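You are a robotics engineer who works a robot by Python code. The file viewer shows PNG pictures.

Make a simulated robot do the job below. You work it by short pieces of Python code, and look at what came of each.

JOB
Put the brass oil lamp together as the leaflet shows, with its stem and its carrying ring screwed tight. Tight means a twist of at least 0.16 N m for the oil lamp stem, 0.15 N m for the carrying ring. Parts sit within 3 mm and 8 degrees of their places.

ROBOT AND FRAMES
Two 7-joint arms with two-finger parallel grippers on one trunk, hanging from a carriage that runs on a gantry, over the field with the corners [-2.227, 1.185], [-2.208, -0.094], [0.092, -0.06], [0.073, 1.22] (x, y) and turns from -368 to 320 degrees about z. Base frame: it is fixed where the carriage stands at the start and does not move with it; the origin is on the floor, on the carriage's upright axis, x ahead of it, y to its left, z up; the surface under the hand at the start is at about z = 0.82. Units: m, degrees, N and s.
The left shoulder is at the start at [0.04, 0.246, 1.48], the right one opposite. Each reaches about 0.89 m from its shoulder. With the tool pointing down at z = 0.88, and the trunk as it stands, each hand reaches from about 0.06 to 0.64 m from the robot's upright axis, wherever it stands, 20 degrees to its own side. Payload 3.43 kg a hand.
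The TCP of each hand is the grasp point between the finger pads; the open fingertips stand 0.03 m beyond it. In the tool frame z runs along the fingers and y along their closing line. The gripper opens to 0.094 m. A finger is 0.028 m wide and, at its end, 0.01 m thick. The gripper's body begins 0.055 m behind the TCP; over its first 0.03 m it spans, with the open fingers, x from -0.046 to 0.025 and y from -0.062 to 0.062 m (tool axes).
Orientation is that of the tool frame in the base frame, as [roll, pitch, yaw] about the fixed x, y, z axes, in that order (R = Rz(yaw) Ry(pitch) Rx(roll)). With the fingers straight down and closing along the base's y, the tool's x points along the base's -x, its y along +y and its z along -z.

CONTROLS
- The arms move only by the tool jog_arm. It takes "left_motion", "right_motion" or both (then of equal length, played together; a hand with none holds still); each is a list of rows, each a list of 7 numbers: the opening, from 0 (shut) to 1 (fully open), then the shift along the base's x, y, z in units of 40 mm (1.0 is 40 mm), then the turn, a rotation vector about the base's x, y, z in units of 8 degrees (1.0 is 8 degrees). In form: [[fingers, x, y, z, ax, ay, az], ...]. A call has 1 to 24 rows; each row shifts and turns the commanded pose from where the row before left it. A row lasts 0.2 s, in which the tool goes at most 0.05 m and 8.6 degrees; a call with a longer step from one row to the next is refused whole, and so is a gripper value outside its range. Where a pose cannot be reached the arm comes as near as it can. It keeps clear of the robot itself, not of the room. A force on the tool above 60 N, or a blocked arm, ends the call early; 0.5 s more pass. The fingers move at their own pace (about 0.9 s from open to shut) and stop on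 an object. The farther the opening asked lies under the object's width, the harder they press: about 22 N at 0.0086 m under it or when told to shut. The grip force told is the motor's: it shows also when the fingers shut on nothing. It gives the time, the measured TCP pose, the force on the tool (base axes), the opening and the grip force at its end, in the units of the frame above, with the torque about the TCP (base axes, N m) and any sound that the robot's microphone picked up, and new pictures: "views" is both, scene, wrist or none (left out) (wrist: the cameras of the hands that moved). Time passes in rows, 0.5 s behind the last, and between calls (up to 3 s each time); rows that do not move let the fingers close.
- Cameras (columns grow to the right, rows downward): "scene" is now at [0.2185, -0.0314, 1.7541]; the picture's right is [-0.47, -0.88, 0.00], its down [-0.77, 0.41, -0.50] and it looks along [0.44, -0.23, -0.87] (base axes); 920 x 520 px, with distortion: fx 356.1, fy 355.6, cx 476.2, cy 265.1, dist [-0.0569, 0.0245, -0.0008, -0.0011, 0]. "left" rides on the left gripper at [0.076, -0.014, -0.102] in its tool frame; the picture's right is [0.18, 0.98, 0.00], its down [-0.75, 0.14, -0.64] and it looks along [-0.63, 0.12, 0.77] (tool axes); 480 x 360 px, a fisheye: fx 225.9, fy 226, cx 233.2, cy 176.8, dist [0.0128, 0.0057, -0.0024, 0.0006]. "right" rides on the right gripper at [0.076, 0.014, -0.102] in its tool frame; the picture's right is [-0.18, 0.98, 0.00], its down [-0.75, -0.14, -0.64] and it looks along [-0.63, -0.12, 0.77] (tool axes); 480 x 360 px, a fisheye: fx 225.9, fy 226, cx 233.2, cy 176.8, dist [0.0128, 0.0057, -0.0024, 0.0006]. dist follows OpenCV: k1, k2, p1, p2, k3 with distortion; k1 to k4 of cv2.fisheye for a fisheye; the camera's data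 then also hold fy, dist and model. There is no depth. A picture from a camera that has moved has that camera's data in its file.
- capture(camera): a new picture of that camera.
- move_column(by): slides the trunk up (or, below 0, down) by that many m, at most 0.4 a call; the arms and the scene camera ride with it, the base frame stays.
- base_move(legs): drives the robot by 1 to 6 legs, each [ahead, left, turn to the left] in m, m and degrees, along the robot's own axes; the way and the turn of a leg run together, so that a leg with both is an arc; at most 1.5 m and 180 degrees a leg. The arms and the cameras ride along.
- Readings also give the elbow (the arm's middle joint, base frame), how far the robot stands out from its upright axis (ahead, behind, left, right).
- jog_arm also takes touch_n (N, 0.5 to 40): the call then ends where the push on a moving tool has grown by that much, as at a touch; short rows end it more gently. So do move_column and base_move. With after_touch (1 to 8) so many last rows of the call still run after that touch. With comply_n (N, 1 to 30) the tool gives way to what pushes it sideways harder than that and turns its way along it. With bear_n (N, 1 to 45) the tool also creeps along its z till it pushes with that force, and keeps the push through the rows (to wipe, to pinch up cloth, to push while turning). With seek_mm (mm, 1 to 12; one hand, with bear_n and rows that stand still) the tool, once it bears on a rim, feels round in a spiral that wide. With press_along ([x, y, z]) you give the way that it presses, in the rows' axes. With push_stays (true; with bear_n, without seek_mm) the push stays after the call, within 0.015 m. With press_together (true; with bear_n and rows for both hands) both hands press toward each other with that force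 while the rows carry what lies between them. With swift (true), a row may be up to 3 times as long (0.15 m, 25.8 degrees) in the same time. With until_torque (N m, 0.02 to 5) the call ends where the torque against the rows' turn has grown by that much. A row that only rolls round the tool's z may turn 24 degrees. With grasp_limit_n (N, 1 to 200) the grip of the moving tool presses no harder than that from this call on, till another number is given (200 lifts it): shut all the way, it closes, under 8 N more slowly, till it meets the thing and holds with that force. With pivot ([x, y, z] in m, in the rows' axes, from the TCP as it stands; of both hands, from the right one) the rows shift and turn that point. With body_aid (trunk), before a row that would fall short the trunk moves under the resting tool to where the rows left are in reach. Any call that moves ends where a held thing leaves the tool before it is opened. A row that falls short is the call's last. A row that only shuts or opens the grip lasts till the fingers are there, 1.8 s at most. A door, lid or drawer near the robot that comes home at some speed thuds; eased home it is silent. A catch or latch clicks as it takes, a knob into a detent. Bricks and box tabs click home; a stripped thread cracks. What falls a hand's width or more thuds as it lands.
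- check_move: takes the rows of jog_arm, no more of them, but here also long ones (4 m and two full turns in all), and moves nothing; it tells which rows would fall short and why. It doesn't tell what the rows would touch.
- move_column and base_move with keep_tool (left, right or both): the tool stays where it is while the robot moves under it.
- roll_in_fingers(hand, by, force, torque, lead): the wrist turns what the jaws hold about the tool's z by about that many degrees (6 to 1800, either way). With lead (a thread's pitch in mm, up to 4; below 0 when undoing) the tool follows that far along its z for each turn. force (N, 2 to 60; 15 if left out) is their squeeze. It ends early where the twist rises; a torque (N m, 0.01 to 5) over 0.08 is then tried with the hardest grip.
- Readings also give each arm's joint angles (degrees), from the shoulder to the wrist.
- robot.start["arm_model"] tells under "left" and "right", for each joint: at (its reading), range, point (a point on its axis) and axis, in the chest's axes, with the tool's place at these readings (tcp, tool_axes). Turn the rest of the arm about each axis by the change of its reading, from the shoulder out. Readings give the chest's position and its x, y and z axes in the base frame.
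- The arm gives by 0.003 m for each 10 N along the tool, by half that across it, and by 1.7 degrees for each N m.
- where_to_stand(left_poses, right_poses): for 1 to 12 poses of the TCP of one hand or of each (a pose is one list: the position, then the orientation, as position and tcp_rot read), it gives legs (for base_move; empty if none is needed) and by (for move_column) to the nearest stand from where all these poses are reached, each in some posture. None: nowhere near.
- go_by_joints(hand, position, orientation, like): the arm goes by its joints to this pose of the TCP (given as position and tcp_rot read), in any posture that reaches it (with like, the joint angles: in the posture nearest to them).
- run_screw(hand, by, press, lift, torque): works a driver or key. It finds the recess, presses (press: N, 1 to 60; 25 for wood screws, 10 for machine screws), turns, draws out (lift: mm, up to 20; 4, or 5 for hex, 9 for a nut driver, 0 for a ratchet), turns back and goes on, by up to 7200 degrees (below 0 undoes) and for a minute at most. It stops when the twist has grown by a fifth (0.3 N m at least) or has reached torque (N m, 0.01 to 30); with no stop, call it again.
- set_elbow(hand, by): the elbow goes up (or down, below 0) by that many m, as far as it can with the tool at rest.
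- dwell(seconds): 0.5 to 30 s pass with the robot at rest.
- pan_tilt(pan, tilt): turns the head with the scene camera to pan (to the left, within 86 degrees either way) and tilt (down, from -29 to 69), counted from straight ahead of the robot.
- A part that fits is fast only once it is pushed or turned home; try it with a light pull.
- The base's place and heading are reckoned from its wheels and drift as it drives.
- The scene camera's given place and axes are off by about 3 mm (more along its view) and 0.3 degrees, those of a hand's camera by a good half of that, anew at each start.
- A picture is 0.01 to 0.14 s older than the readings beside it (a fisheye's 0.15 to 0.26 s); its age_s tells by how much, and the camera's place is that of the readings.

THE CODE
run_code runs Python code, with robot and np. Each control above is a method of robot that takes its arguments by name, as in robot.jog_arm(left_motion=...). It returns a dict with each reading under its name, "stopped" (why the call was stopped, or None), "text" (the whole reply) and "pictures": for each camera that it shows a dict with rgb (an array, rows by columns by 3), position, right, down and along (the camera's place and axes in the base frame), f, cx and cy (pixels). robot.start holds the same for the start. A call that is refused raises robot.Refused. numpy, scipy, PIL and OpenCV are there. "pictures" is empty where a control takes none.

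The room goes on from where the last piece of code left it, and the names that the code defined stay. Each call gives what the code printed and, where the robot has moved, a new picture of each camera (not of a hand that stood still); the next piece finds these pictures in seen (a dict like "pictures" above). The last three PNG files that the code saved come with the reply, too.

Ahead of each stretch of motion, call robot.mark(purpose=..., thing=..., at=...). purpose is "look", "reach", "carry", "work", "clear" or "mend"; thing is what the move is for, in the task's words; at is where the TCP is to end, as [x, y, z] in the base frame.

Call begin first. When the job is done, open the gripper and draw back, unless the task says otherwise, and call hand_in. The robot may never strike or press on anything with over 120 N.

Request:
begin()

```text
The code runs in /workdir/runs/start0.
clock: 0.0
left_position: [0.4636, 0.0072, 1.0985]
left_tcp_rot: [-180.0, 0.0, -180.0]
left_wrist_force: [0.0, 0.7, -0.2]
left_moment: [0.0, -0.02, -0.02]
left_finger_gap: 0.0936
left_gripper_force: 0.0
left_joint angles: [18.1, -8.0, -30.5, 94.3, 6.3, -114.0, 25.6]
left_elbow: [0.1709, 0.1832, 1.1732]
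right_position: [0.4233, -0.3652, 1.1701]
right_tcp_rot: [180.0, 0.0, 180.0]
right_wrist_force: [-0.1, -0.2, 0.1]
right_moment: [0.02, -0.01, -0.02]
right_finger_gap: 0.0939
right_gripper_force: 0.1
right_joint angles: [88.3, 66.3, -95.5, 110.8, -83.6, -3.1, 134.3]
right_elbow: [0.2061, -0.5432, 1.4723]
trunk travel left (down, up): [-0.633, 0.148]
robot x, y, heading: [-0.0011, -0.0018, -0.0]
stands out: [0.515, 0.094, 0.311, 0.617]
chest position: [-0.0008, 0.0, 1.4805]
chest axes: [[1.0, 0.0, 0.0], [0.0, 1.0, 0.0], [0.0, 0.0, 1.0]]
head pan, tilt: [-28.2, 60.2]
at 0 s; pictures: scene, right, left
```

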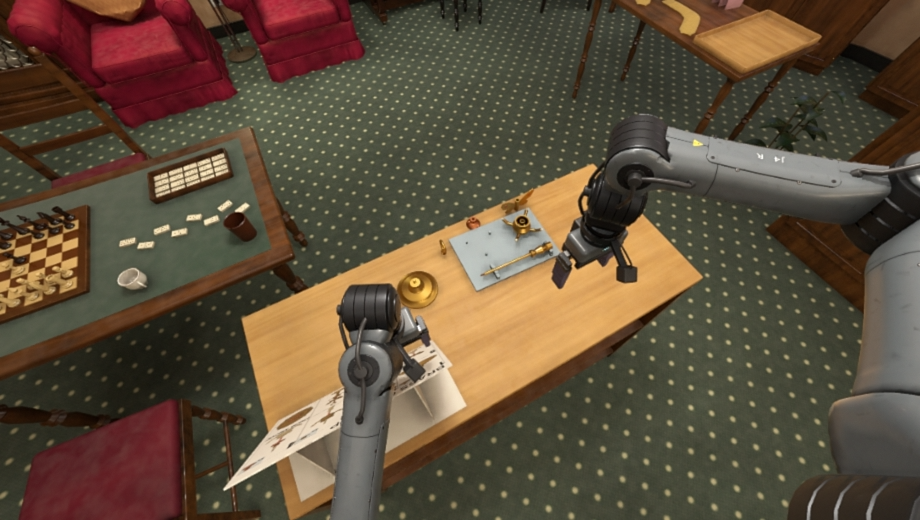

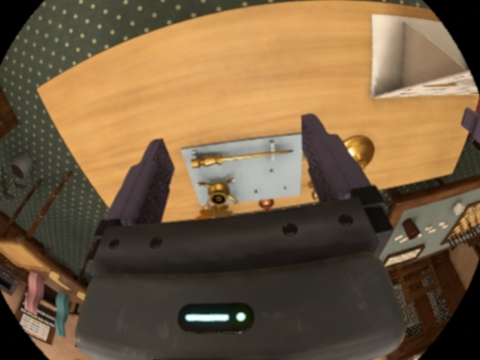

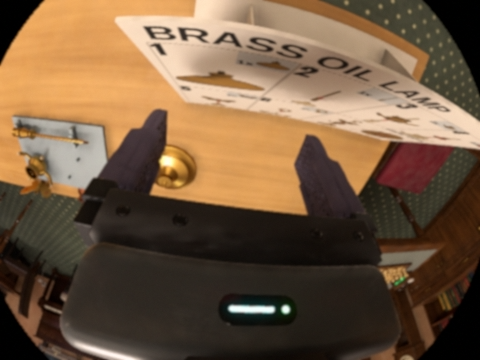

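```python
from PIL import Image
import cv2, json
print(robot.start.keys())
print(robot.start['text'])
for k,p in robot.start['pictures'].items():
    print(k,{a:b for a,b in p.items() if a!='rgb'})
print(robot.start['arm_model'])
def crop(p,box,s,name):
    im=Image.fromarray(p['rgb'] if isinstance(p,dict) else p).crop(box)
    im=im.resize((int(im.width*s),int(im.height*s)),Image.BICUBIC); im.save(name)
P=robot.start['pictures']
crop(P['scene'],(380,160,600,330),5,'a.png')
crop(P['left'],(100,0,480,180),3,'b.png')
crop(P['right'],(160,110,390,240),5,'c.png')
```

```text
dict_keys(['stopped', 'text', 'clock', 'left_position', 'left_tcp_rot', 'left_wrist_force', 'left_moment', 'left_finger_gap', 'left_gripper_force', 'left_joint angles', 'left_elbow', 'right_position', 'right_tcp_rot', 'right_wrist_force', 'right_moment', 'right_finger_gap', 'right_gripper_force', 'right_joint angles', 'right_elbow', 'trunk travel left (down, up)', 'robot x, y, heading', 'stands out', 'chest position', 'chest axes', 'head pan, tilt', 'pictures', 'arm_model'])
clock: 0.0
left_position: [0.4636, 0.0072, 1.0985]
left_tcp_rot: [-180.0, 0.0, -180.0]
left_wrist_force: [0.0, 0.7, -0.2]
left_moment: [0.0, -0.02, -0.02]
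left_finger_gap: 0.0936
left_gripper_force: 0.0
left_joint angles: [18.1, -8.0, -30.5, 94.3, 6.3, -114.0, 25.6]
left_elbow: [0.1709, 0.1832, 1.1732]
right_position: [0.4233, -0.3652, 1.1701]
right_tcp_rot: [180.0, 0.0, 180.0]
right_wrist_force: [-0.1, -0.2, 0.1]
right_moment: [0.02, -0.01, -0.02]
right_finger_gap: 0.0939
right_gripper_force: 0.1
right_joint angles: [88.3, 66.3, -95.5, 110.8, -83.6, -3.1, 134.3]
right_elbow: [0.2061, -0.5432, 1.4723]
trunk travel left (down, up): [-0.633, 0.148]
robot x, y, heading: [-0.0011, -0.0018, -0.0]
stands out: [0.515, 0.094, 0.311, 0.617]
chest position: [-0.0008, 0.0, 1.4805]
chest axes: [[1.0, 0.0, 0.0], [0.0, 1.0, 0.0], [0.0, 0.0, 1.0]]
head pan, tilt: [-28.2, 60.2]
scene {'position': array([ 0.2185, -0.0314,  1.7541]), 'right': array([-0.4725, -0.8813,  0.    ]), 'down': array([-0.7651,  0.4102, -0.4963]), 'along': array([ 0.4374, -0.2345, -0.8682]), 'f': 356.1, 'cx': 476.2, 'cy': 265.1, 'fy': 355.6, 'dist': array([-0.0569,  0.0245, -0.0008, -0.0011,  0.    ]), 'model': 'radial', 'age_s': 0.034}
right {'position': array([ 0.3469, -0.352 ,  1.276 ]), 'right': array([ 1.850e-01,  9.827e-01, -9.000e-04]), 'down': array([ 0.7532, -0.1412,  0.6425]), 'along': array([ 0.6314, -0.1195, -0.7662]), 'f': 225.9, 'cx': 233.2, 'cy': 176.8, 'fy': 226.0, 'dist': array([ 0.0128,  0.0057, -0.0024,  0.0006]), 'model': 'fisheye', 'age_s': 0.21}
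left {'position': array([ 0.3872, -0.0045,  1.2018]), 'right': array([-0.1853,  0.9827,  0.    ]), 'down': array([0.7537, 0.1422, 0.6416]), 'along': array([ 0.6305,  0.119 , -0.767 ]), 'f': 225.9, 'cx': 233.2, 'cy': 176.8, 'fy': 226.0, 'dist': array([ 0.0128,  0.0057, -0.0024,  0.0006]), 'model': 'fisheye', 'age_s': 0.221}
{'left': {'at': [18.08, -7.96, -30.55, 94.32, 6.28, -113.99, 25.64], 'range': [[-66.0, 170.0], [-23.0, 147.0], [-147.0, 147.0], [2.0, 144.0], [-84.0, 84.0], [-115.0, 115.0], [-172.0, 172.0]], 'point': [[0.04, 0.1732, 0.0], [0.04, 0.2462, 0.0], [0.0712, 0.2321, -0.0957], [0.1691, 0.1835, -0.3085], [0.3989, 0.0389, -0.2227], [0.4633, 0.008, -0.1909], [0.4633, 0.008, -0.2459]], 'axis': [[0.0, -1.0, 0.0], [0.9506, 0.0, 0.3104], [-0.3074, 0.1384, 0.9415], [-0.5201, -0.8529, -0.0444], [-0.3665, 0.1759, 0.9136], [-0.4326, -0.9016, 0.0], [0.0, 0.0, 1.0]], 'slides': [False, False, False, False, False, False, False], 'tcp': [0.4633, 0.008, -0.3809], 'tool_axes': [[-1.0, -0.0002, 0.0], [-0.0002, 1.0, 0.0], [0.0, 0.0, -1.0]]}, 'right': {'at': [88.29, 66.34, -95.51, 110.76, -83.65, -3.13, 134.31], 'range': [[-66.0, 170.0], [-23.0, 147.0], [-147.0, 147.0], [2.0, 144.0], [-84.0, 84.0], [-115.0, 115.0], [-172.0, 172.0]], 'point': [[0.04, -0.1732, 0.0], [0.04, -0.2462, 0.0], [0.0808, -0.3393, -0.0012], [0.2043, -0.544, -0.0079], [0.4263, -0.3687, -0.041], [0.4233, -0.3657, -0.119], [0.4233, -0.3657, -0.174]], 'axis': [[0.0, -1.0, 0.0], [-0.0298, 0.0, -0.9996], [0.4012, -0.9159, -0.012], [0.1175, 0.0385, 0.9923], [0.6971, -0.7149, -0.0548], [0.7159, 0.6982, -0.0004], [-0.0004, -0.0002, -1.0]], 'slides': [False, False, False, False, False, False, False], 'tcp': [0.4232, -0.3657, -0.309], 'tool_axes': [[-1.0, 0.0006, 0.0004], [0.0006, 1.0, -0.0002], [-0.0004, -0.0002, -1.0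]]}}
at 0 s; pictures: a.png, b.png, c.png
```

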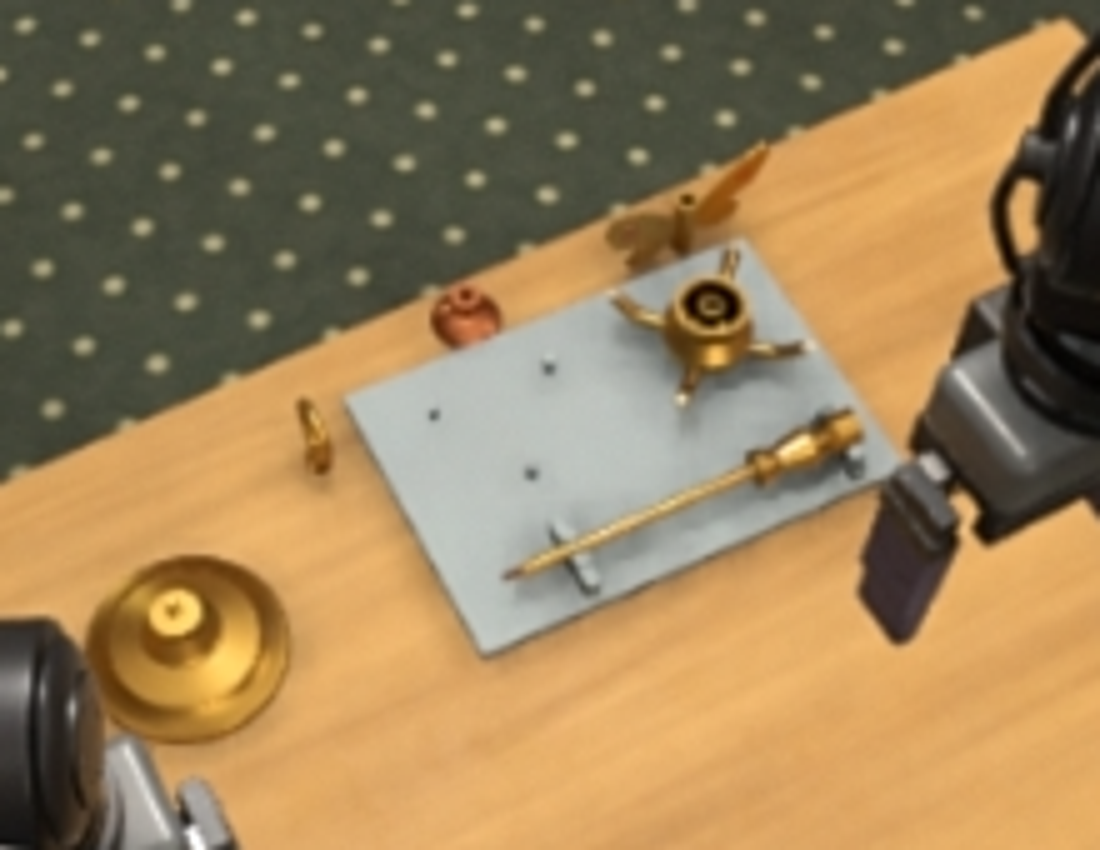

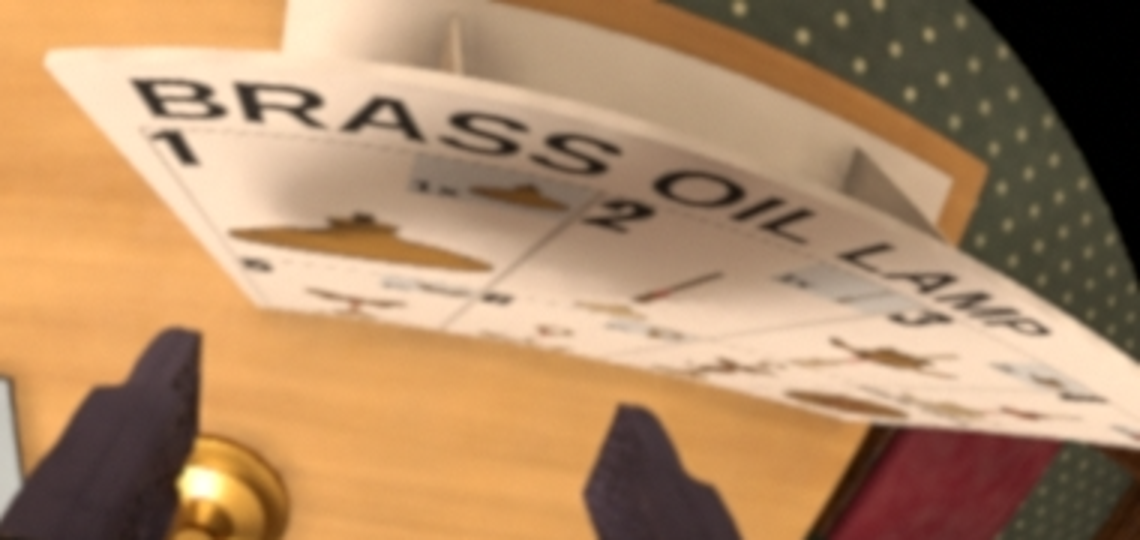

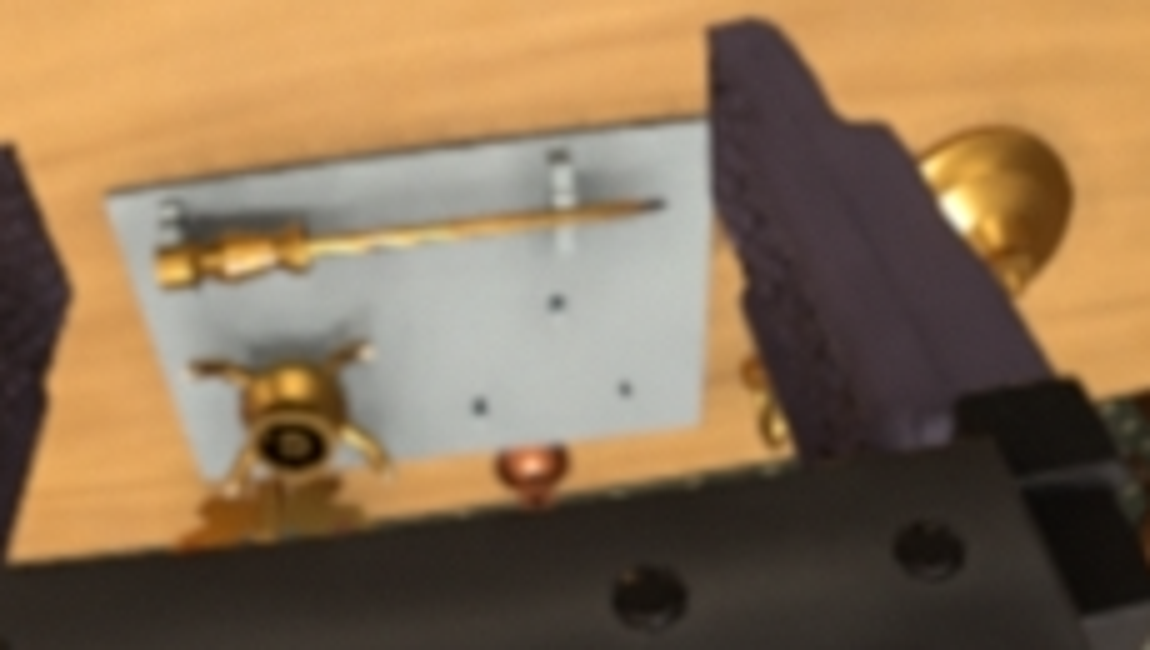

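```python
from scipy.spatial.transform import Rotation as Rot
np.set_printoptions(precision=4,suppress=True,linewidth=150)
def camR(p):
    M=np.array([p['right'],p['down'],p['along']]).T
    U,S,Vt=np.linalg.svd(M); return U@Vt
def Kof(p): return np.array([[p['f'],0,p['cx']],[0,p['fy'],p['cy']],[0,0,1.]])
def ray(p,uv):
    pts=np.array(uv,float).reshape(-1,1,2)
    if p['model']=='fisheye': n=cv2.fisheye.undistortPoints(pts,Kof(p),np.array(p['dist'],float))
    else: n=cv2.undistortPoints(pts,Kof(p),np.array(p['dist'],float))
    n=n.reshape(-1,2); d=np.c_[n,np.ones(len(n))]@camR(p).T
    d/=np.linalg.norm(d,axis=1)[:,None]
    return d[0] if np.ndim(uv)==1 else d
def proj(p,X):
    X=np.array(X,float); Y=(X.reshape(-1,3)-p['position'])@camR(p)
    if p['model']=='fisheye':
        r=np.hypot(Y[:,0],Y[:,1]); th=np.arctan2(r,Y[:,2]); k=p['dist']
        td=th*(1+k[0]*th**2+k[1]*th**4+k[2]*th**6+k[3]*th**8)
        s=td/np.maximum(r,1e-12); x=Y[:,0]*s;y=Y[:,1]*s
    else:
        a=Y[:,0]/Y[:,2];b=Y[:,1]/Y[:,2];k=p['dist'];r2=a*a+b*b
        f=1+k[0]*r2+k[1]*r2**2+k[4]*r2**3
        x=a*f+2*k[2]*a*b+k[3]*(r2+2*a*a); y=b*f+k[2]*(r2+2*b*b)+2*k[3]*a*b
    o=np.c_[x*p['f']+p['cx'],y*p['fy']+p['cy']]
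    return o[0] if X.ndim==1 else o
def onz(p,uv,z):
    d=ray(p,uv); return p['position']+d*(z-p['position'][2])/d[2]
def tri(obs):
    A=np.zeros((3,3));b=np.zeros(3)
    for p,uv in obs:
        d=ray(p,uv);M=np.eye(3)-np.outer(d,d);A+=M;b+=M@p['position']
    X=np.linalg.solve(A,b)
    return X,[np.round(proj(p,X)-uv,1) for p,uv in obs]
S,Rr,L=P['scene'],P['right'],P['left']
def sa(x,y): return (380+(x+.5)/5-.5,160+(y+.5)/5-.5)
def rc(x,y): return (160+(x+.5)/5-.5,110+(y+.5)/5-.5)
for n,a,b in [('matNR',(910,470),(107,195)),('matFL',(346,400),(700,425)),('tip',(504,576),(665,204)),('fonttop',(712,304),(292,443)),('dot1',(433,414),(625,388)),('dot2',(548,368),(480,406)),('dot3',(531,473),(557,302)),('red',(466,297),(536,495)),('stem end',(860,425),(157,268)),('ringbase',(318,462),(756,372))]:
    print(n,tri([(S,sa(*a)),(Rr,rc(*b))]))
for n,uv in [('tFL',(243,318)),('tFR',(592,164)),('tNR',(703,277)),('tNL',(291,519)),('foot',(418,289)),('leafbase NR',(466,405)),('leafbase NL',(301,500))]:
    print(n,onz(S,uv,0.82))
print('leaf top R',tri([(S,(452,364)),(L,(115,19))]))
print('leaf bot R',onz(L,(186,102),0.82), onz(S,(430,340),.82))
crop(S,(200,270,500,520),4,'a.png')
```

```text
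matNR (array([ 0.5821, -0.5113,  0.8679]), [array([ 0.2, -0.5]), array([ 0.4, -0.6])])
matFL (array([ 0.8023, -0.2488,  0.8385]), [array([ 0.2, -0.8]), array([ 0.4, -0.8])])
tip (array([ 0.6388, -0.2704,  0.8563]), [array([-0. , -0.6]), array([ 0.2, -0.8])])
fonttop (array([ 0.7274, -0.4617,  0.8872]), [array([ 0. , -0.1]), array([ 0.1, -0.1])])
dot1 (array([ 0.7671, -0.2909,  0.838 ]), [array([ 0.1, -0.5]), array([ 0.3, -0.5])])
dot2 (array([ 0.7615, -0.3691,  0.8417]), [array([ 0.2, -0.5]), array([ 0.3, -0.6])])
dot3 (array([ 0.7007, -0.323 ,  0.8391]), [array([ 0.1, -0.5]), array([ 0.2, -0.6])])
red (array([ 0.8267, -0.3458,  0.8524]), [array([ 0.1, -0.4]), array([ 0.2, -0.4])])
stem end (array([ 0.6168, -0.4969,  0.8794]), [array([ 0.2, -0.5]), array([ 0.4, -0.5])])
ringbase (array([ 0.7746, -0.2156,  0.8311]), [array([ 0.1, -0.9]), array([ 0.4, -1. ])])
tFL [0.8485 0.3808 0.82  ]
tFR [ 0.8643 -0.8578  0.82  ]
tNR [ 0.3275 -0.8694  0.82  ]
tNL [0.3142 0.3772 0.82  ]
foot [ 0.6984 -0.0963  0.82  ]
leafbase NR [ 0.3475 -0.072   0.82  ]
leafbase NL [0.3391 0.3482 0.82  ]
leaf top R (array([ 0.3925, -0.0721,  1.07  ]), [array([-0. , -0.1]), array([ 0.2, -0.3])])
leaf bot R [ 0.5448 -0.061   0.82  ] [ 0.5421 -0.0632  0.82  ]
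at 0 s; pictures: a.png
```

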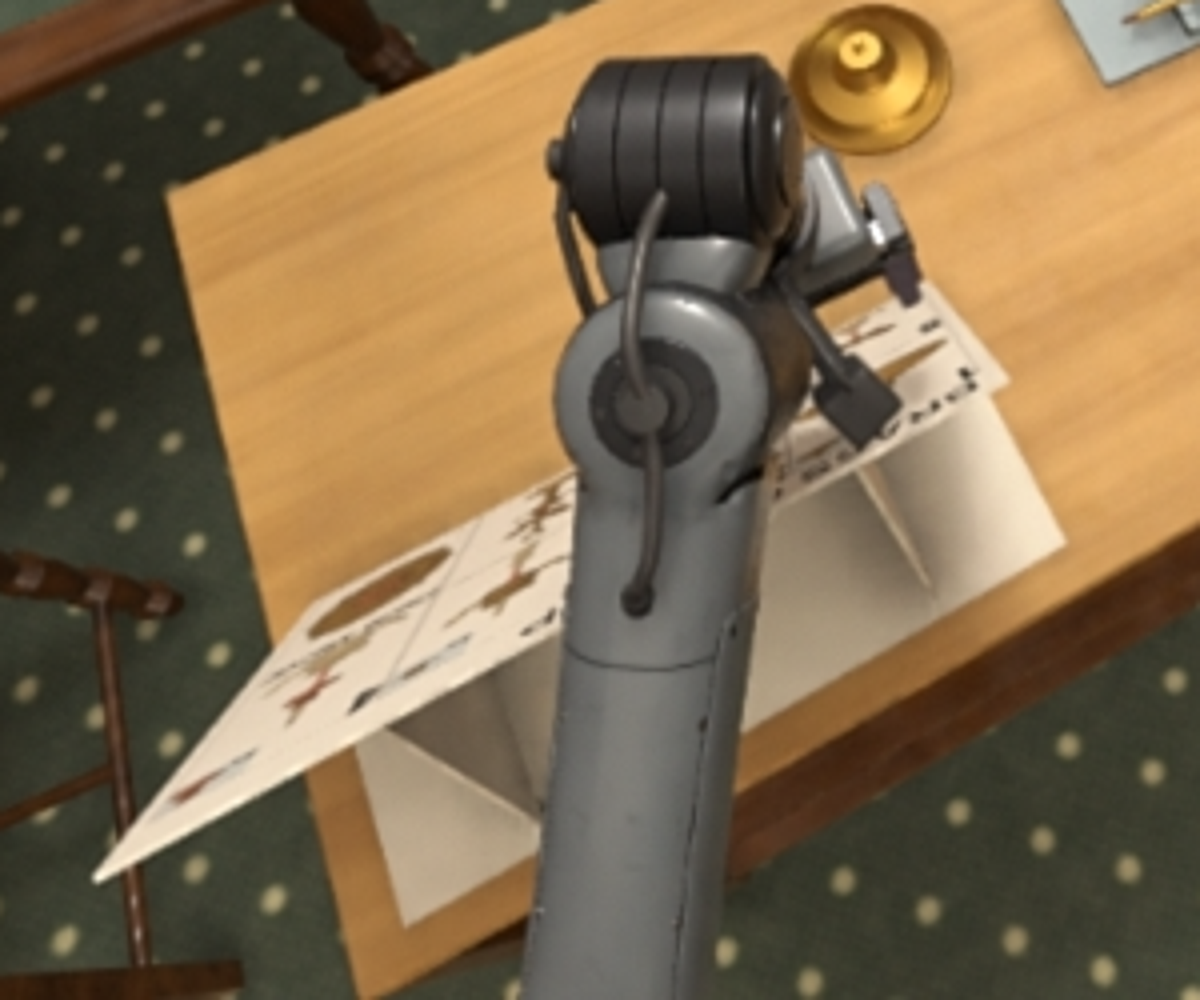

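```python
from scipy.optimize import least_squares
AM=robot.start['arm_model']
def fk(h,q,full=False):
    m=AM[h]; R=np.eye(3); t=np.zeros(3); pts=[]
    for i in range(7):
        a=np.array(m['axis'][i]);a=a/np.linalg.norm(a);p=np.array(m['point'][i])
        pts.append(R@p+t)
        Ri=Rot.from_rotvec(a*np.radians(q[i]-m['at'][i])).as_matrix()
        t=t+R@(p-Ri@p); R=R@Ri
    T=np.array(m['tool_axes']).T
    if full: return R@np.array(m['tcp'])+t,R@T,np.array(pts)
    return R@np.array(m['tcp'])+t,R@T
for h in ['left','right']:
    print(h,fk(h,[0]*7,True))
TLc=onz(S,(223.5,490),1.07); print(TLc)
TRc=np.array([0.3925,-0.0721,1.07]); BRc=np.array([0.5435,-0.066,0.82])
def rect(p,O,U,V,w,h):
    u,v=np.meshgrid(np.linspace(-.03,1.03,w),np.linspace(-.03,1.03,h))
    X=O+u[...,None]*U+v[...,None]*V
    m=proj(p,X.reshape(-1,3)).reshape(h,w,2).astype(np.float32)
    return cv2.remap(p['rgb'],m[...,0],m[...,1],cv2.INTER_CUBIC)
Image.fromarray(rect(L,TRc,TLc-TRc,BRc-TRc,1000,700)).save('a.png')
Image.fromarray(rect(S,TRc,TLc-TRc,BRc-TRc,1000,700)).save('b.png')
```

```text
left (array([ 0.0401,  0.2462, -0.89  ]), array([[-1.    , -0.0001,  0.    ],
       [-0.0001,  1.    ,  0.    ],
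       [-0.    ,  0.    , -1.    ]]), array([[ 0.04  ,  0.1732,  0.    ],
       [ 0.04  ,  0.2462,  0.    ],
       [ 0.04  ,  0.2462, -0.1016],
       [ 0.0713,  0.2462, -0.3388],
       [ 0.0401,  0.2462, -0.6218],
       [ 0.0401,  0.2462, -0.7   ],
       [ 0.0401,  0.2462, -0.755 ]]))
right (array([ 0.0399, -0.2461, -0.89  ]), array([[-1.    ,  0.0001, -0.0001],
       [ 0.0001,  1.    ,  0.0001],
       [ 0.0002,  0.0001, -1.    ]]), array([[ 0.04  , -0.1732,  0.    ],
       [ 0.04  , -0.2462,  0.    ],
       [ 0.04  , -0.2462, -0.1017],
       [ 0.0713, -0.2461, -0.3388],
       [ 0.04  , -0.2461, -0.6218],
       [ 0.0399, -0.2461, -0.7   ],
       [ 0.0399, -0.2461, -0.755 ]]))
[0.3807 0.3578 1.07  ]
at 0 s; pictures: a.png, b.png
```

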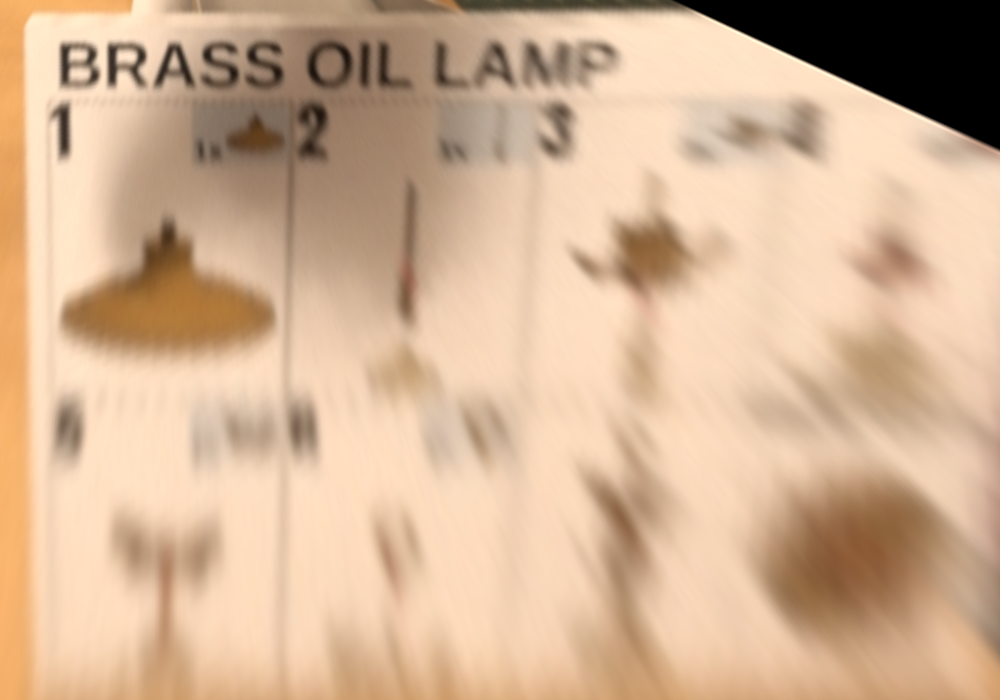

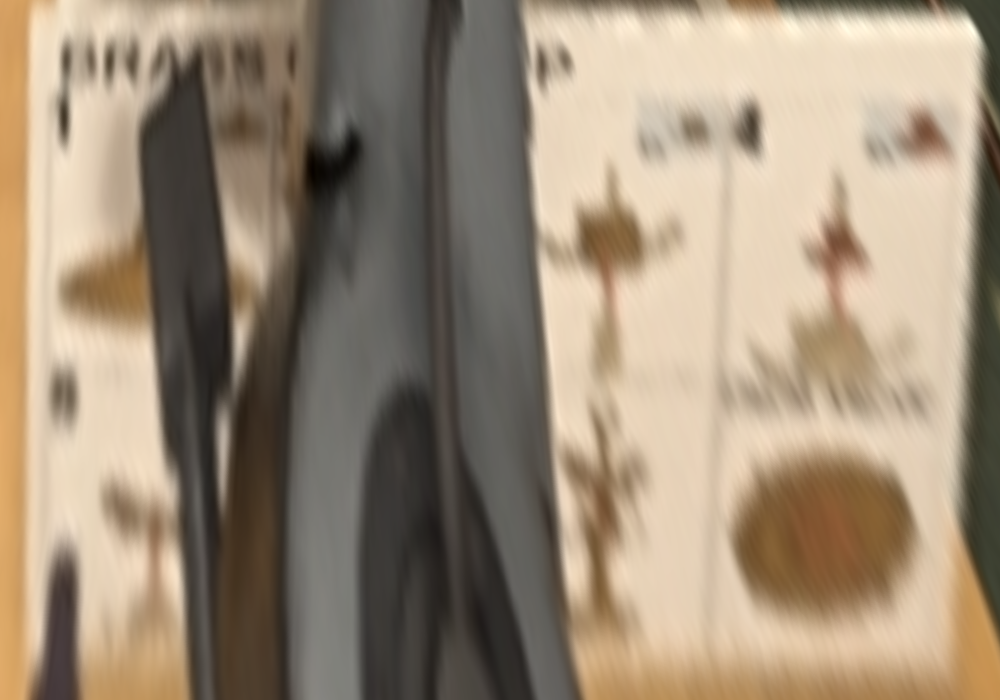

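```python
st=robot.start
def Rof(rpy): return Rot.from_euler('xyz',rpy,degrees=True).as_matrix()
def rpy(R): return Rot.from_matrix(R).as_euler('xyz',degrees=True)
def pose(h,s=None):
    s=s or st; return np.array(s[h+'_position'],float),Rof(s[h+'_tcp_rot'])
def Rz(a): return Rot.from_euler('z',a,degrees=True).as_matrix()
def Ry(a): return Rot.from_euler('y',a,degrees=True).as_matrix()
def Rx(a): return Rot.from_euler('x',a,degrees=True).as_matrix()
def tool(az,tilt):
    # camera side (tool x) faces azimuth az; fingers lean toward az by tilt
    return Rz(az)@Ry(-tilt)@np.diag([1.,-1,-1])
def ik(h,p,R,q0,chest,head=0,w=0.002):
    C=Rz(head); pl=C.T@(np.array(p)-chest); Rl=C.T@R
    rg=np.array(AM[h]['range']); q0=np.clip(np.array(q0,float),rg[:,0]+.01,rg[:,1]-.01)
    def f(q):
        a,b=fk(h,q)
        return np.r_[(a-pl)*1000,np.degrees(Rot.from_matrix(b@Rl.T).as_rotvec())*3,w*(q-q0)]
    r=least_squares(f,q0,bounds=(rg[:,0],rg[:,1]),max_nfev=80)
    pts=fk(h,r.x,True)[2]@C.T+chest
    return np.round(r.x,0),round(float(np.linalg.norm(r.fun[:6])),1),pts[3]
# simulate the leaflet view
def campose(h,p,R):
    s=robot.start; c=s['pictures'][h]; p0,R0=pose(h,s)
    d=dict(c); d['position']=p+R@R0.T@(c['position']-p0)
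    for k in ['right','down','along']: d[k]=R@R0.T@c[k]
    return d
ims=[]
for p,R in [((0.60,0.13,1.11),tool(15,-18)),((0.58,0.13,1.05),tool(15,-18))]:
    c=campose('left',np.array(p),R); im=L['rgb'].copy()
    for u in np.linspace(0.02,.98,5):
        for v in np.linspace(.1,.98,60):
            cv2.circle(im,tuple(int(x) for x in proj(c,TRc+u*(TLc-TRc)+v*(BRc-TRc))),1,(0,0,255),-1)
    for v in [.1,.54,.98]:
        for u in np.linspace(.02,.98,90):
            cv2.circle(im,tuple(int(x) for x in proj(c,TRc+u*(TLc-TRc)+v*(BRc-TRc))),1,(0,0,255),-1)
    ims.append(im)
    for q7 in [-160,160]:
        print(ik('left',p,R,[40,-8,-20,60,6,-110,q7],np.array([0.085,-0.055,1.48])))
Image.fromarray(np.hstack(ims)).save('a.png')
print(onz(S,sa(682,248),0.825),onz(S,sa(466,322),0.825),onz(S,sa(318,466),0.825))
ps=[list(p)+list(rpy(R)) for p,R in [((0.82,-0.48,0.86),tool(-10,60)),((0.83,-0.35,0.85),tool(0,60)),((0.70,-0.096,0.865),tool(30,60)),((0.70,-0.096,1.15),tool(30,60)),((0.78,-0.217,0.87),tool(0,0)),((0.63,-0.45,0.86),tool(90,-30))]]
print(robot.where_to_stand(right_poses=ps,left_poses=[[0.70,-0.096,1.10]+list(rpy(tool(90,0)))])['text'])
```

```text
(array([  22.,   -6.,   -1.,   89.,    0., -115., -161.]), 45.9, array([0.2778, 0.1532, 1.1784]))
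(array([  23.,    1.,  -13.,   87.,   35., -115.,  172.]), 54.3, array([0.2871, 0.1893, 1.1808]))
(array([  19.,   -6.,   -0.,   84.,    0., -115., -162.]), 20.1, array([0.2657, 0.1552, 1.1723]))
(array([  21.,    1.,  -15.,   82.,   36., -115.,  172.]), 28.4, array([0.2758, 0.1893, 1.175 ]))
[ 0.8124 -0.4993  0.825 ] [ 0.8263 -0.3449  0.825 ] [ 0.7728 -0.2137  0.825 ]
legs: None
by: None
at 0 s; pictures: scene, a.png
```

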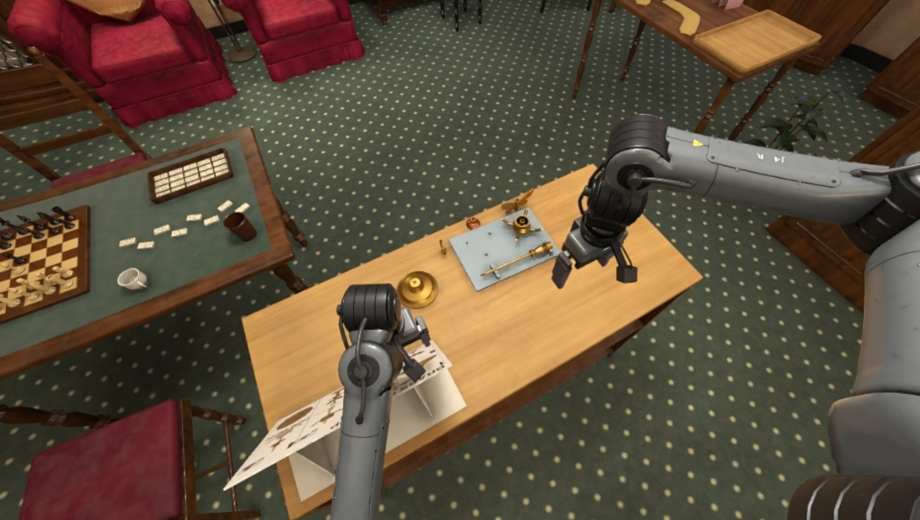

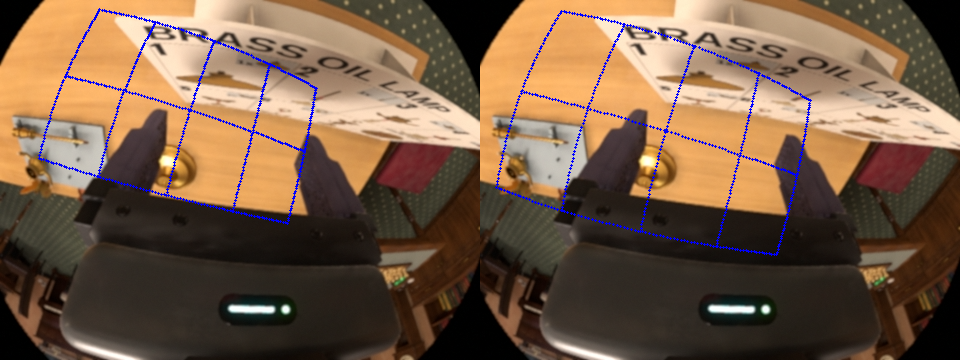

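```python
rng=np.random.default_rng(0)
qR=st['right_joint angles']
def ikall(h,p,R,chest,head=0):
    out=[]
    for q0 in [[88,40,-95,60,-60,0,0],[60,30,-50,60,-40,-40,0],[30,0,0,60,0,-70,0]]:
        for q7 in (-100,100):
            q=list(q0);q[6]=q7
            r=ik(h,p,R,q,chest,head)
            out.append(r)
    out.sort(key=lambda r:r[1]>0.5 and r[1])
    return out
for zs in (1.36,1.26):
    print('zs',zs)
    ch=np.array([0.088,-0.055,zs])
    for n,h,p,R in [('refl','right',(0.81,-0.5,0.86),tool(0,60)),('lid','right',(0.83,-0.35,0.85),tool(0,60)),('boss','right',(0.70,-0.096,0.865),tool(45,60)),('over','right',(0.70,-0.096,1.15),tool(45,60)),('ring','right',(0.775,-0.215,0.87),tool(90,0)),('stem','right',(0.63,-0.45,0.86),tool(90,-30)),('stem0','right',(0.63,-0.45,0.86),tool(90,0)),('topL','left',(0.7,-0.096,1.09),tool(0,0)),('topR','right',(0.7,-0.096,1.09),tool(90,0)),('bossL','left',(0.7,-0.08,0.875),tool(-70,55))]:
        print(n,ikall(h,p,R,ch)[0])
```

```text
zs 1.36
refl (array([ 49.,  34., -83.,  35.,   7.,   1., -96.]), 0.0, array([ 0.3539, -0.4672,  1.1672]))
lid (array([ 52.,  24., -92.,  38.,   9., -15., -91.]), 0.0, array([ 0.381 , -0.41  ,  1.1603]))
boss (array([  50.,   27.,  -94.,   69.,    4.,   -4., -115.]), 0.0, array([ 0.3701, -0.4284,  1.1576]))
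over (array([ 67.,  42., -74., 103., -32., -21., -97.]), 0.0, array([ 0.384 , -0.5034,  1.2635]))
ring (array([ 60.,  -7.,  -4.,  10.,  -0., -67.,  98.]), 11.1, array([ 0.4337, -0.2605,  1.2163]))
stem (array([  76.,   25., -121.,   56.,  -70.,  -16., -141.]), 0.0, array([ 0.4321, -0.4219,  1.2667]))
stem0 (array([  79.,   40., -119.,   62.,  -53.,    8., -153.]), 0.0, array([ 0.3978, -0.4962,  1.2899]))
topL (array([  97.,  -22., -131.,   27.,  -74.,   42.,  -38.]), 0.0, array([0.4332, 0.0417, 1.3762]))
topR (array([  97.,   -2., -109.,   47.,  -80.,   18., -131.]), 0.0, array([ 0.4645, -0.261 ,  1.3895]))
bossL (array([  58.,   16.,  -94.,   53.,  -17.,   18., -126.]), 0.0, array([0.4102, 0.2534, 1.1804]))
zs 1.26
refl (array([ 59.,  50., -89.,  62.,   0., -12., -90.]), 0.0, array([ 0.3346, -0.5418,  1.1367]))
lid (array([ 62.,  38., -94.,  65.,   1., -27., -87.]), 0.0, array([ 0.3796, -0.4845,  1.1228]))
boss (array([  59.,   36.,  -93.,   87.,   -4.,  -13., -109.]), 0.0, array([ 0.3802, -0.4726,  1.1091]))
over (array([ 83.,  42., -76., 106., -41., -17., -83.]), 0.0, array([ 0.3985, -0.506 ,  1.2355]))
ring (array([ 73.,  -3., -15.,   2., -42., -69., 138.]), 0.0, array([ 0.4601, -0.2769,  1.1901]))
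stem (array([  88.,   32., -121.,   72.,  -80.,  -14., -136.]), 0.0, array([ 0.4295, -0.4569,  1.2352]))
stem0 (array([  88.,   47., -112.,   74.,  -66.,    5., -152.]), 0.0, array([ 0.3788, -0.5301,  1.2383]))
topL (array([ 110.,  -23., -138.,   32.,  -74.,   56.,  -36.]), 0.0, array([0.4225, 0.0405, 1.3395]))
topR (array([ 109.,   -4., -115.,   47.,  -84.,   31., -132.]), 0.0, array([ 0.4506, -0.2508,  1.3555]))
bossL (array([  64.,   24.,  -88.,   71.,  -26.,    9., -121.]), 0.0, array([0.4173, 0.3028, 1.1199]))
at 0 s; pictures: none, as the robot has not moved
```

```python
from scipy.spatial.transform import Slerp
from scipy.interpolate import CubicSpline
G={'left':1.0,'right':1.0}
def path(h,p1=None,R1=None,g=None,via=(),n=None,v=0.035,w=7.0,ease=True,start=None):
    p0,R0=start or pose(h); p1=p0 if p1 is None else np.array(p1,float); R1=R0 if R1 is None else R1
    g0=G[h]; g=g0 if g is None else g
    C=np.array([p0]+[np.array(x,float) for x in via]+[p1])   # Bezier control points
    t=np.linspace(0,1,200); B=np.repeat(C[None],200,0)
    while B.shape[1]>1: B=B[:,:-1]*(1-t)[:,None,None]+B[:,1:]*t[:,None,None]
    B=B[:,0]; s=np.r_[0,np.cumsum(np.linalg.norm(np.diff(B,axis=0),axis=1))]+t*1e-9
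    rv=Rot.from_matrix(R1@R0.T).as_rotvec(); ang=np.degrees(np.linalg.norm(rv))
    n=n or int(max(2,np.ceil(s[-1]/v),np.ceil(ang/w)))+(1 if ease else 0)
    wt=np.ones(n)
    if ease and n>=4: wt[0]=wt[-1]=.5
    u=np.r_[0,np.cumsum(wt)]/wt.sum()
    Q=np.array([np.interp(u*s[-1],s,B[:,k]) for k in range(3)]).T
    return [[float(np.clip(g0+(g-g0)*min(1,1.6*u[i+1]),0,1))]+list(map(float,(Q[i+1]-Q[i])/0.04))+list(map(float,np.degrees(rv)*(u[i+1]-u[i])/8)) for i in range(n)]
def show(r,hs=('left','right')):
    print('t',r['clock'],'stopped:',r['stopped'],'chest',r['chest position'],r['robot x, y, heading'])
    for h in hs:
        print(' ',h,r[h+'_position'],r[h+'_tcp_rot'],'F',r[h+'_wrist_force'],'M',r[h+'_moment'],'gap',r[h+'_finger_gap'],r[h+'_gripper_force'],'\n    q',r[h+'_joint angles'],'elbow',r[h+'_elbow'])
    ex={k:v for k,v in r.items() if k not in robot.start}
    if ex: print(' ',ex)
def jog(left=None,right=None,**k):
    global st
    a={}
    if left is not None: a['left_motion']=left
    if right is not None: a['right_motion']=right
    st=robot.jog_arm(**a,**k)
    if left is not None: G['left']=left[-1][0]
    if right is not None: G['right']=right[-1][0]
    show(st,[h for h,x in (('left',left),('right',right)) if x is not None]); return st
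rows=path('left',(0.59,0.17,1.095),tool(15,-14),via=[(0.55,0.05,1.11)],w=7.8)
print(len(rows)); c=robot.check_move(left_motion=rows); print(c['text'])
print(ik('left',(0.59,0.17,1.095),tool(15,-14),[30,-8,-20,70,6,-110,-150],np.array([0,0,1.48])))
```

```text
23
left hand would fall short: row 2, 3, 4, 5, 6, 7, 8, 9, 10, 11, 12, 13, 14, 15, 16, 17, 18, 19, 20, 21, 22, 23 (row 2: the arm would meet the robot's body; short by 0.01 m and 8.0 degrees; another posture of the arm reaches the last pose; with body_aid the robot looks for a place from which the rows are in reach)
(array([  39.,   -6.,   -2.,   63.,    4., -115., -163.]), 0.0, array([0.2754, 0.2089, 1.2372]))
at 0 s; pictures: scene
```

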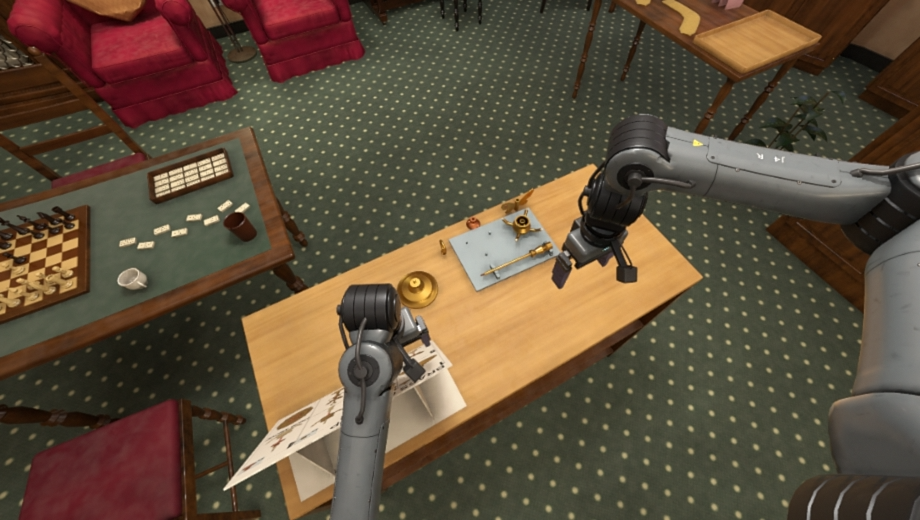

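```python
def rows_from(poses,g):
    out=[]
    gs=np.broadcast_to(g,(len(poses)-1,))
    for (pa,Ra),(pb,Rb),gg in zip(poses[:-1],poses[1:],gs):
        out.append([float(gg)]+list(map(float,(np.array(pb)-pa)/.04))+list(map(float,np.degrees(Rot.from_matrix(Rb@Ra.T).as_rotvec())/8)))
    return out
p0,R0=pose('left')
def mk(pe,az,tb,d):
    ps=[(p0,R0)]
    for i in range(1,25):
        u=i/24; a=max(0,(i-d)/(24-d))
        e=1-(1-u)**3
        p=p0+np.array([e*(pe[0]+0.04-p0[0])-0.04*u**3,u*(pe[1]-p0[1]),u*(pe[2]-p0[2])])
        ps.append((p,Ry(tb*u**3-10*np.sin(np.pi*min(1,u*1.3))**.7)@tool(180+(az-180)*a,0)))
    return rows_from(ps,1)
for pe,az,tb,d in [((0.60,0.17,1.095),20,10,3),((0.60,0.17,1.095),25,12,4)]:
    rows=mk(pe,az,tb,d)
    print(max(np.linalg.norm(r[4:])*8 for r in rows),robot.check_move(left_motion=rows)['text'])
ims=[]
for p,R in [((0.60,0.17,1.095),Ry(10)@tool(20,0)),((0.59,0.19,1.09),Ry(12)@tool(25,0))]:
    c=campose('left',np.array(p),R); im=L['rgb'].copy()
    for u in np.linspace(0.02,.98,5):
        for v in np.linspace(.1,.98,60):
            cv2.circle(im,tuple(int(x) for x in proj(c,TRc+u*(TLc-TRc)+v*(BRc-TRc))),1,(0,0,255),-1)
    for v in [.1,.54,.98]:
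        for u in np.linspace(.02,.98,90):
            cv2.circle(im,tuple(int(x) for x in proj(c,TRc+u*(TLc-TRc)+v*(BRc-TRc))),1,(0,0,255),-1)
    ims.append(im)
Image.fromarray(np.hstack(ims)).save('a.png')
```

```text
8.092540348430667 every row is in reach
8.26098088378982 every row is in reach
at 0 s; pictures: scene, a.png
```

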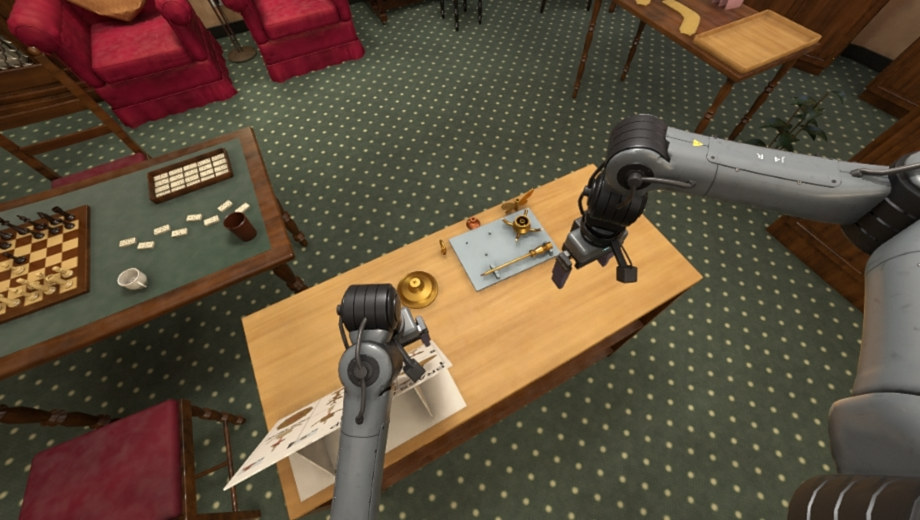

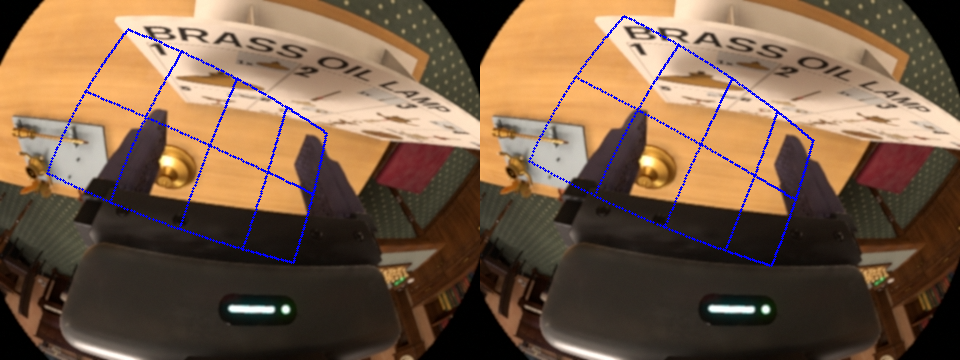

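```python
def mk(pe,az,tb,d,ov):
    ps=[(p0,R0)]
    for i in range(1,25):
        u=i/24; a=max(0,(i-d)/(24-d))
        e=1-(1-u)**3
        p=p0+np.array([e*(pe[0]+ov-p0[0])-ov*u**3,u*(pe[1]-p0[1]),u*(pe[2]-p0[2])])
        ps.append((p,Ry(tb*u**3-12*max(0,np.sin(np.pi*min(1,u*1.3)))**.7)@tool(180+(az-180)*a,0)))
    return rows_from(ps,1)
pe=(0.55,0.16,1.08)
rows=mk(pe,18,10,3,0.04)
c=robot.check_move(left_motion=rows); print(max(np.linalg.norm(r[4:])*8 for r in rows),c['text'])
if 'every row' in c['text']:
    robot.mark(purpose='look',thing='leaflet',at=list(pe))
    jog(left=rows)
    L1=robot.capture(camera='left')['pictures']['left']; S1=robot.capture(camera='scene')['pictures']['scene']
    Image.fromarray(rect(L1,TRc,TLc-TRc,BRc-TRc,1300,900)).save('a.png')
```

```text
8.328890318912618 every row is in reach
t 5.5 stopped: None chest [-0.0008, 0.0, 1.4806] [-0.0011, -0.0018, -0.0]
  left [0.5491, 0.1618, 1.0773] [-176.9, 9.0, 18.4] F [-0.1, 0.4, -0.6] M [-0.01, 0.0, 0.02] gap 0.0936 0.0 
    q [28.4, -7.4, -1.8, 76.5, -11.6, -115.2, -145.3] elbow [0.2282, 0.2024, 1.1977]
  {"left joints allow a turn about the tool's z of": [0.0, 0.0]}
at 5 s; pictures: scene, left, a.png
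```

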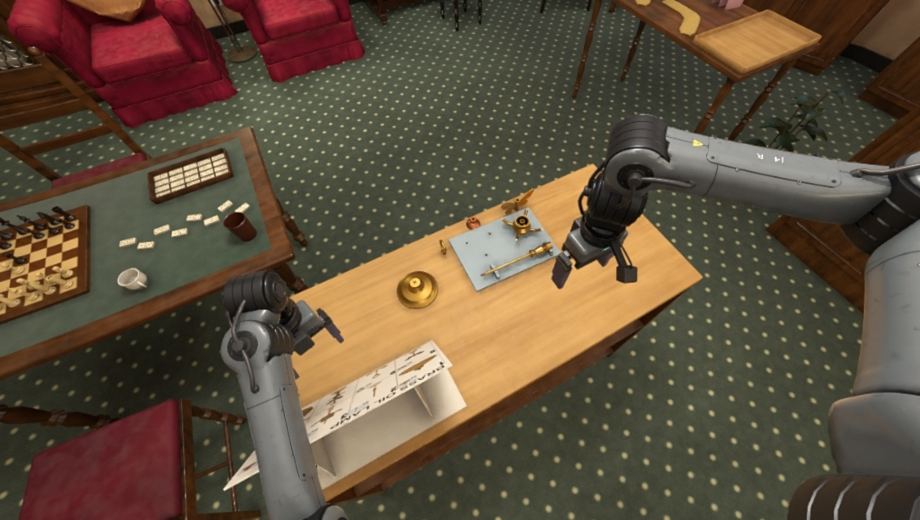

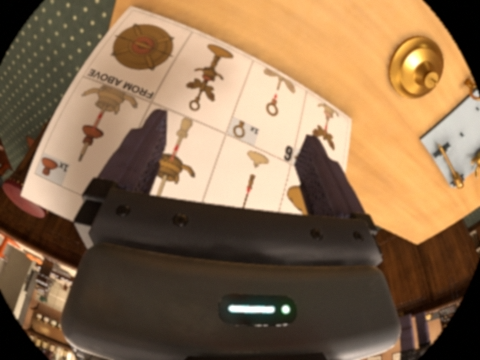

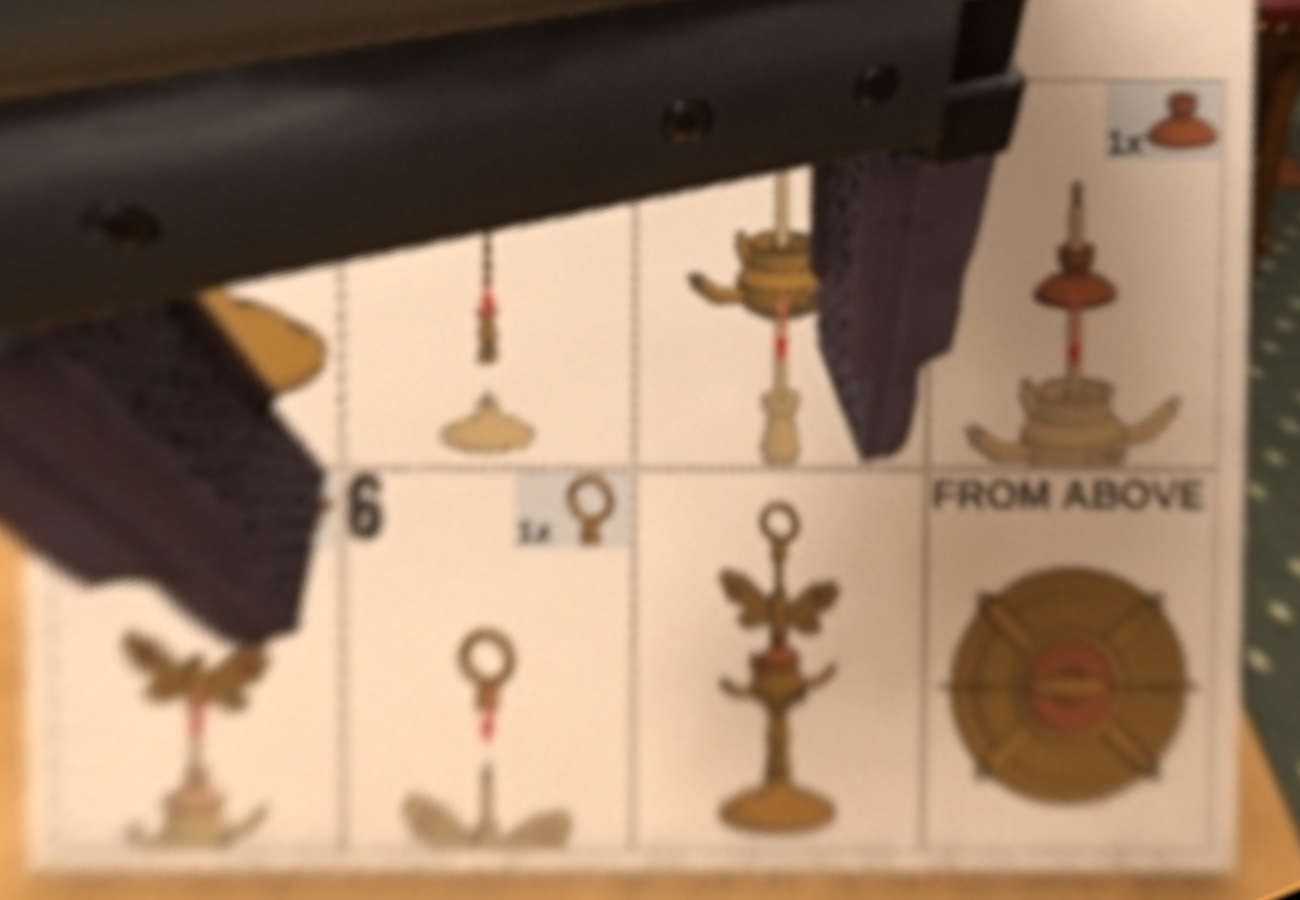

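```python
def cap(c,n=6):
    ps=[robot.capture(camera=c)['pictures'][c] for _ in range(n)]
    d=dict(ps[-1]); d['rgb']=np.mean([p['rgb'].astype(float) for p in ps],0).round().astype(np.uint8); return d
def sharp(im,s=1.2,a=1.2):
    f=im.astype(np.float32); return np.clip(f+a*(f-cv2.GaussianBlur(f,(0,0),s)),0,255).astype(np.uint8)
L1=cap('left',10); S1=cap('scene',8); R1=cap('right',8)
Ls=dict(L1); Ls['rgb']=sharp(L1['rgb'],1.3,2)
U=TLc-TRc;V=BRc-TRc
Image.fromarray(rect(Ls,TRc+.5*U+.5*V,.5*U,.5*V,1300,900)).save('a.png')
def zoom(p,box,s,name=None,pts=None,sh=1.0,grid=True):
    x0,y0,x1,y1=box
    im=cv2.resize(sharp(p['rgb'],1.2,sh)[y0:y1,x0:x1],None,fx=s,fy=s,interpolation=cv2.INTER_CUBIC)
    T=lambda u,v:(int(round((u-x0+.5)*s-.5)),int(round((v-y0+.5)*s-.5)))
    if grid:
        stp=10 if s>=5 else 20
        for u in range(-(-x0//stp)*stp,x1,stp):
            a=T(u,y0);cv2.line(im,(a[0],0),(a[0],8),(255,255,255),1);cv2.putText(im,str(u),(a[0]-12,20),0,.4,(255,255,255),1)
        for v in range(-(-y0//stp)*stp,y1,stp):
            a=T(x0,v);cv2.line(im,(0,a[1]),(8,a[1]),(255,255,255),1);cv2.putText(im,str(v),(10,a[1]+4),0,.4,(255,255,255),1)
    if pts is not None:
        for u,v in proj(p,np.array(pts).reshape(-1,3)): cv2.circle(im,T(u,v),1,(0,255,255),-1)
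    if name: Image.fromarray(im).save(name)
    return im
def uz(box,s,x,y): return (box[0]+(x+.5)/s-.5,box[1]+(y+.5)/s-.5)
zoom(L1,(370,20,480,200),7,'b.png'); zoom(S1,(390,180,570,315),7,'c.png')
```

```text
at 5 s; pictures: a.png, b.png, c.png
```

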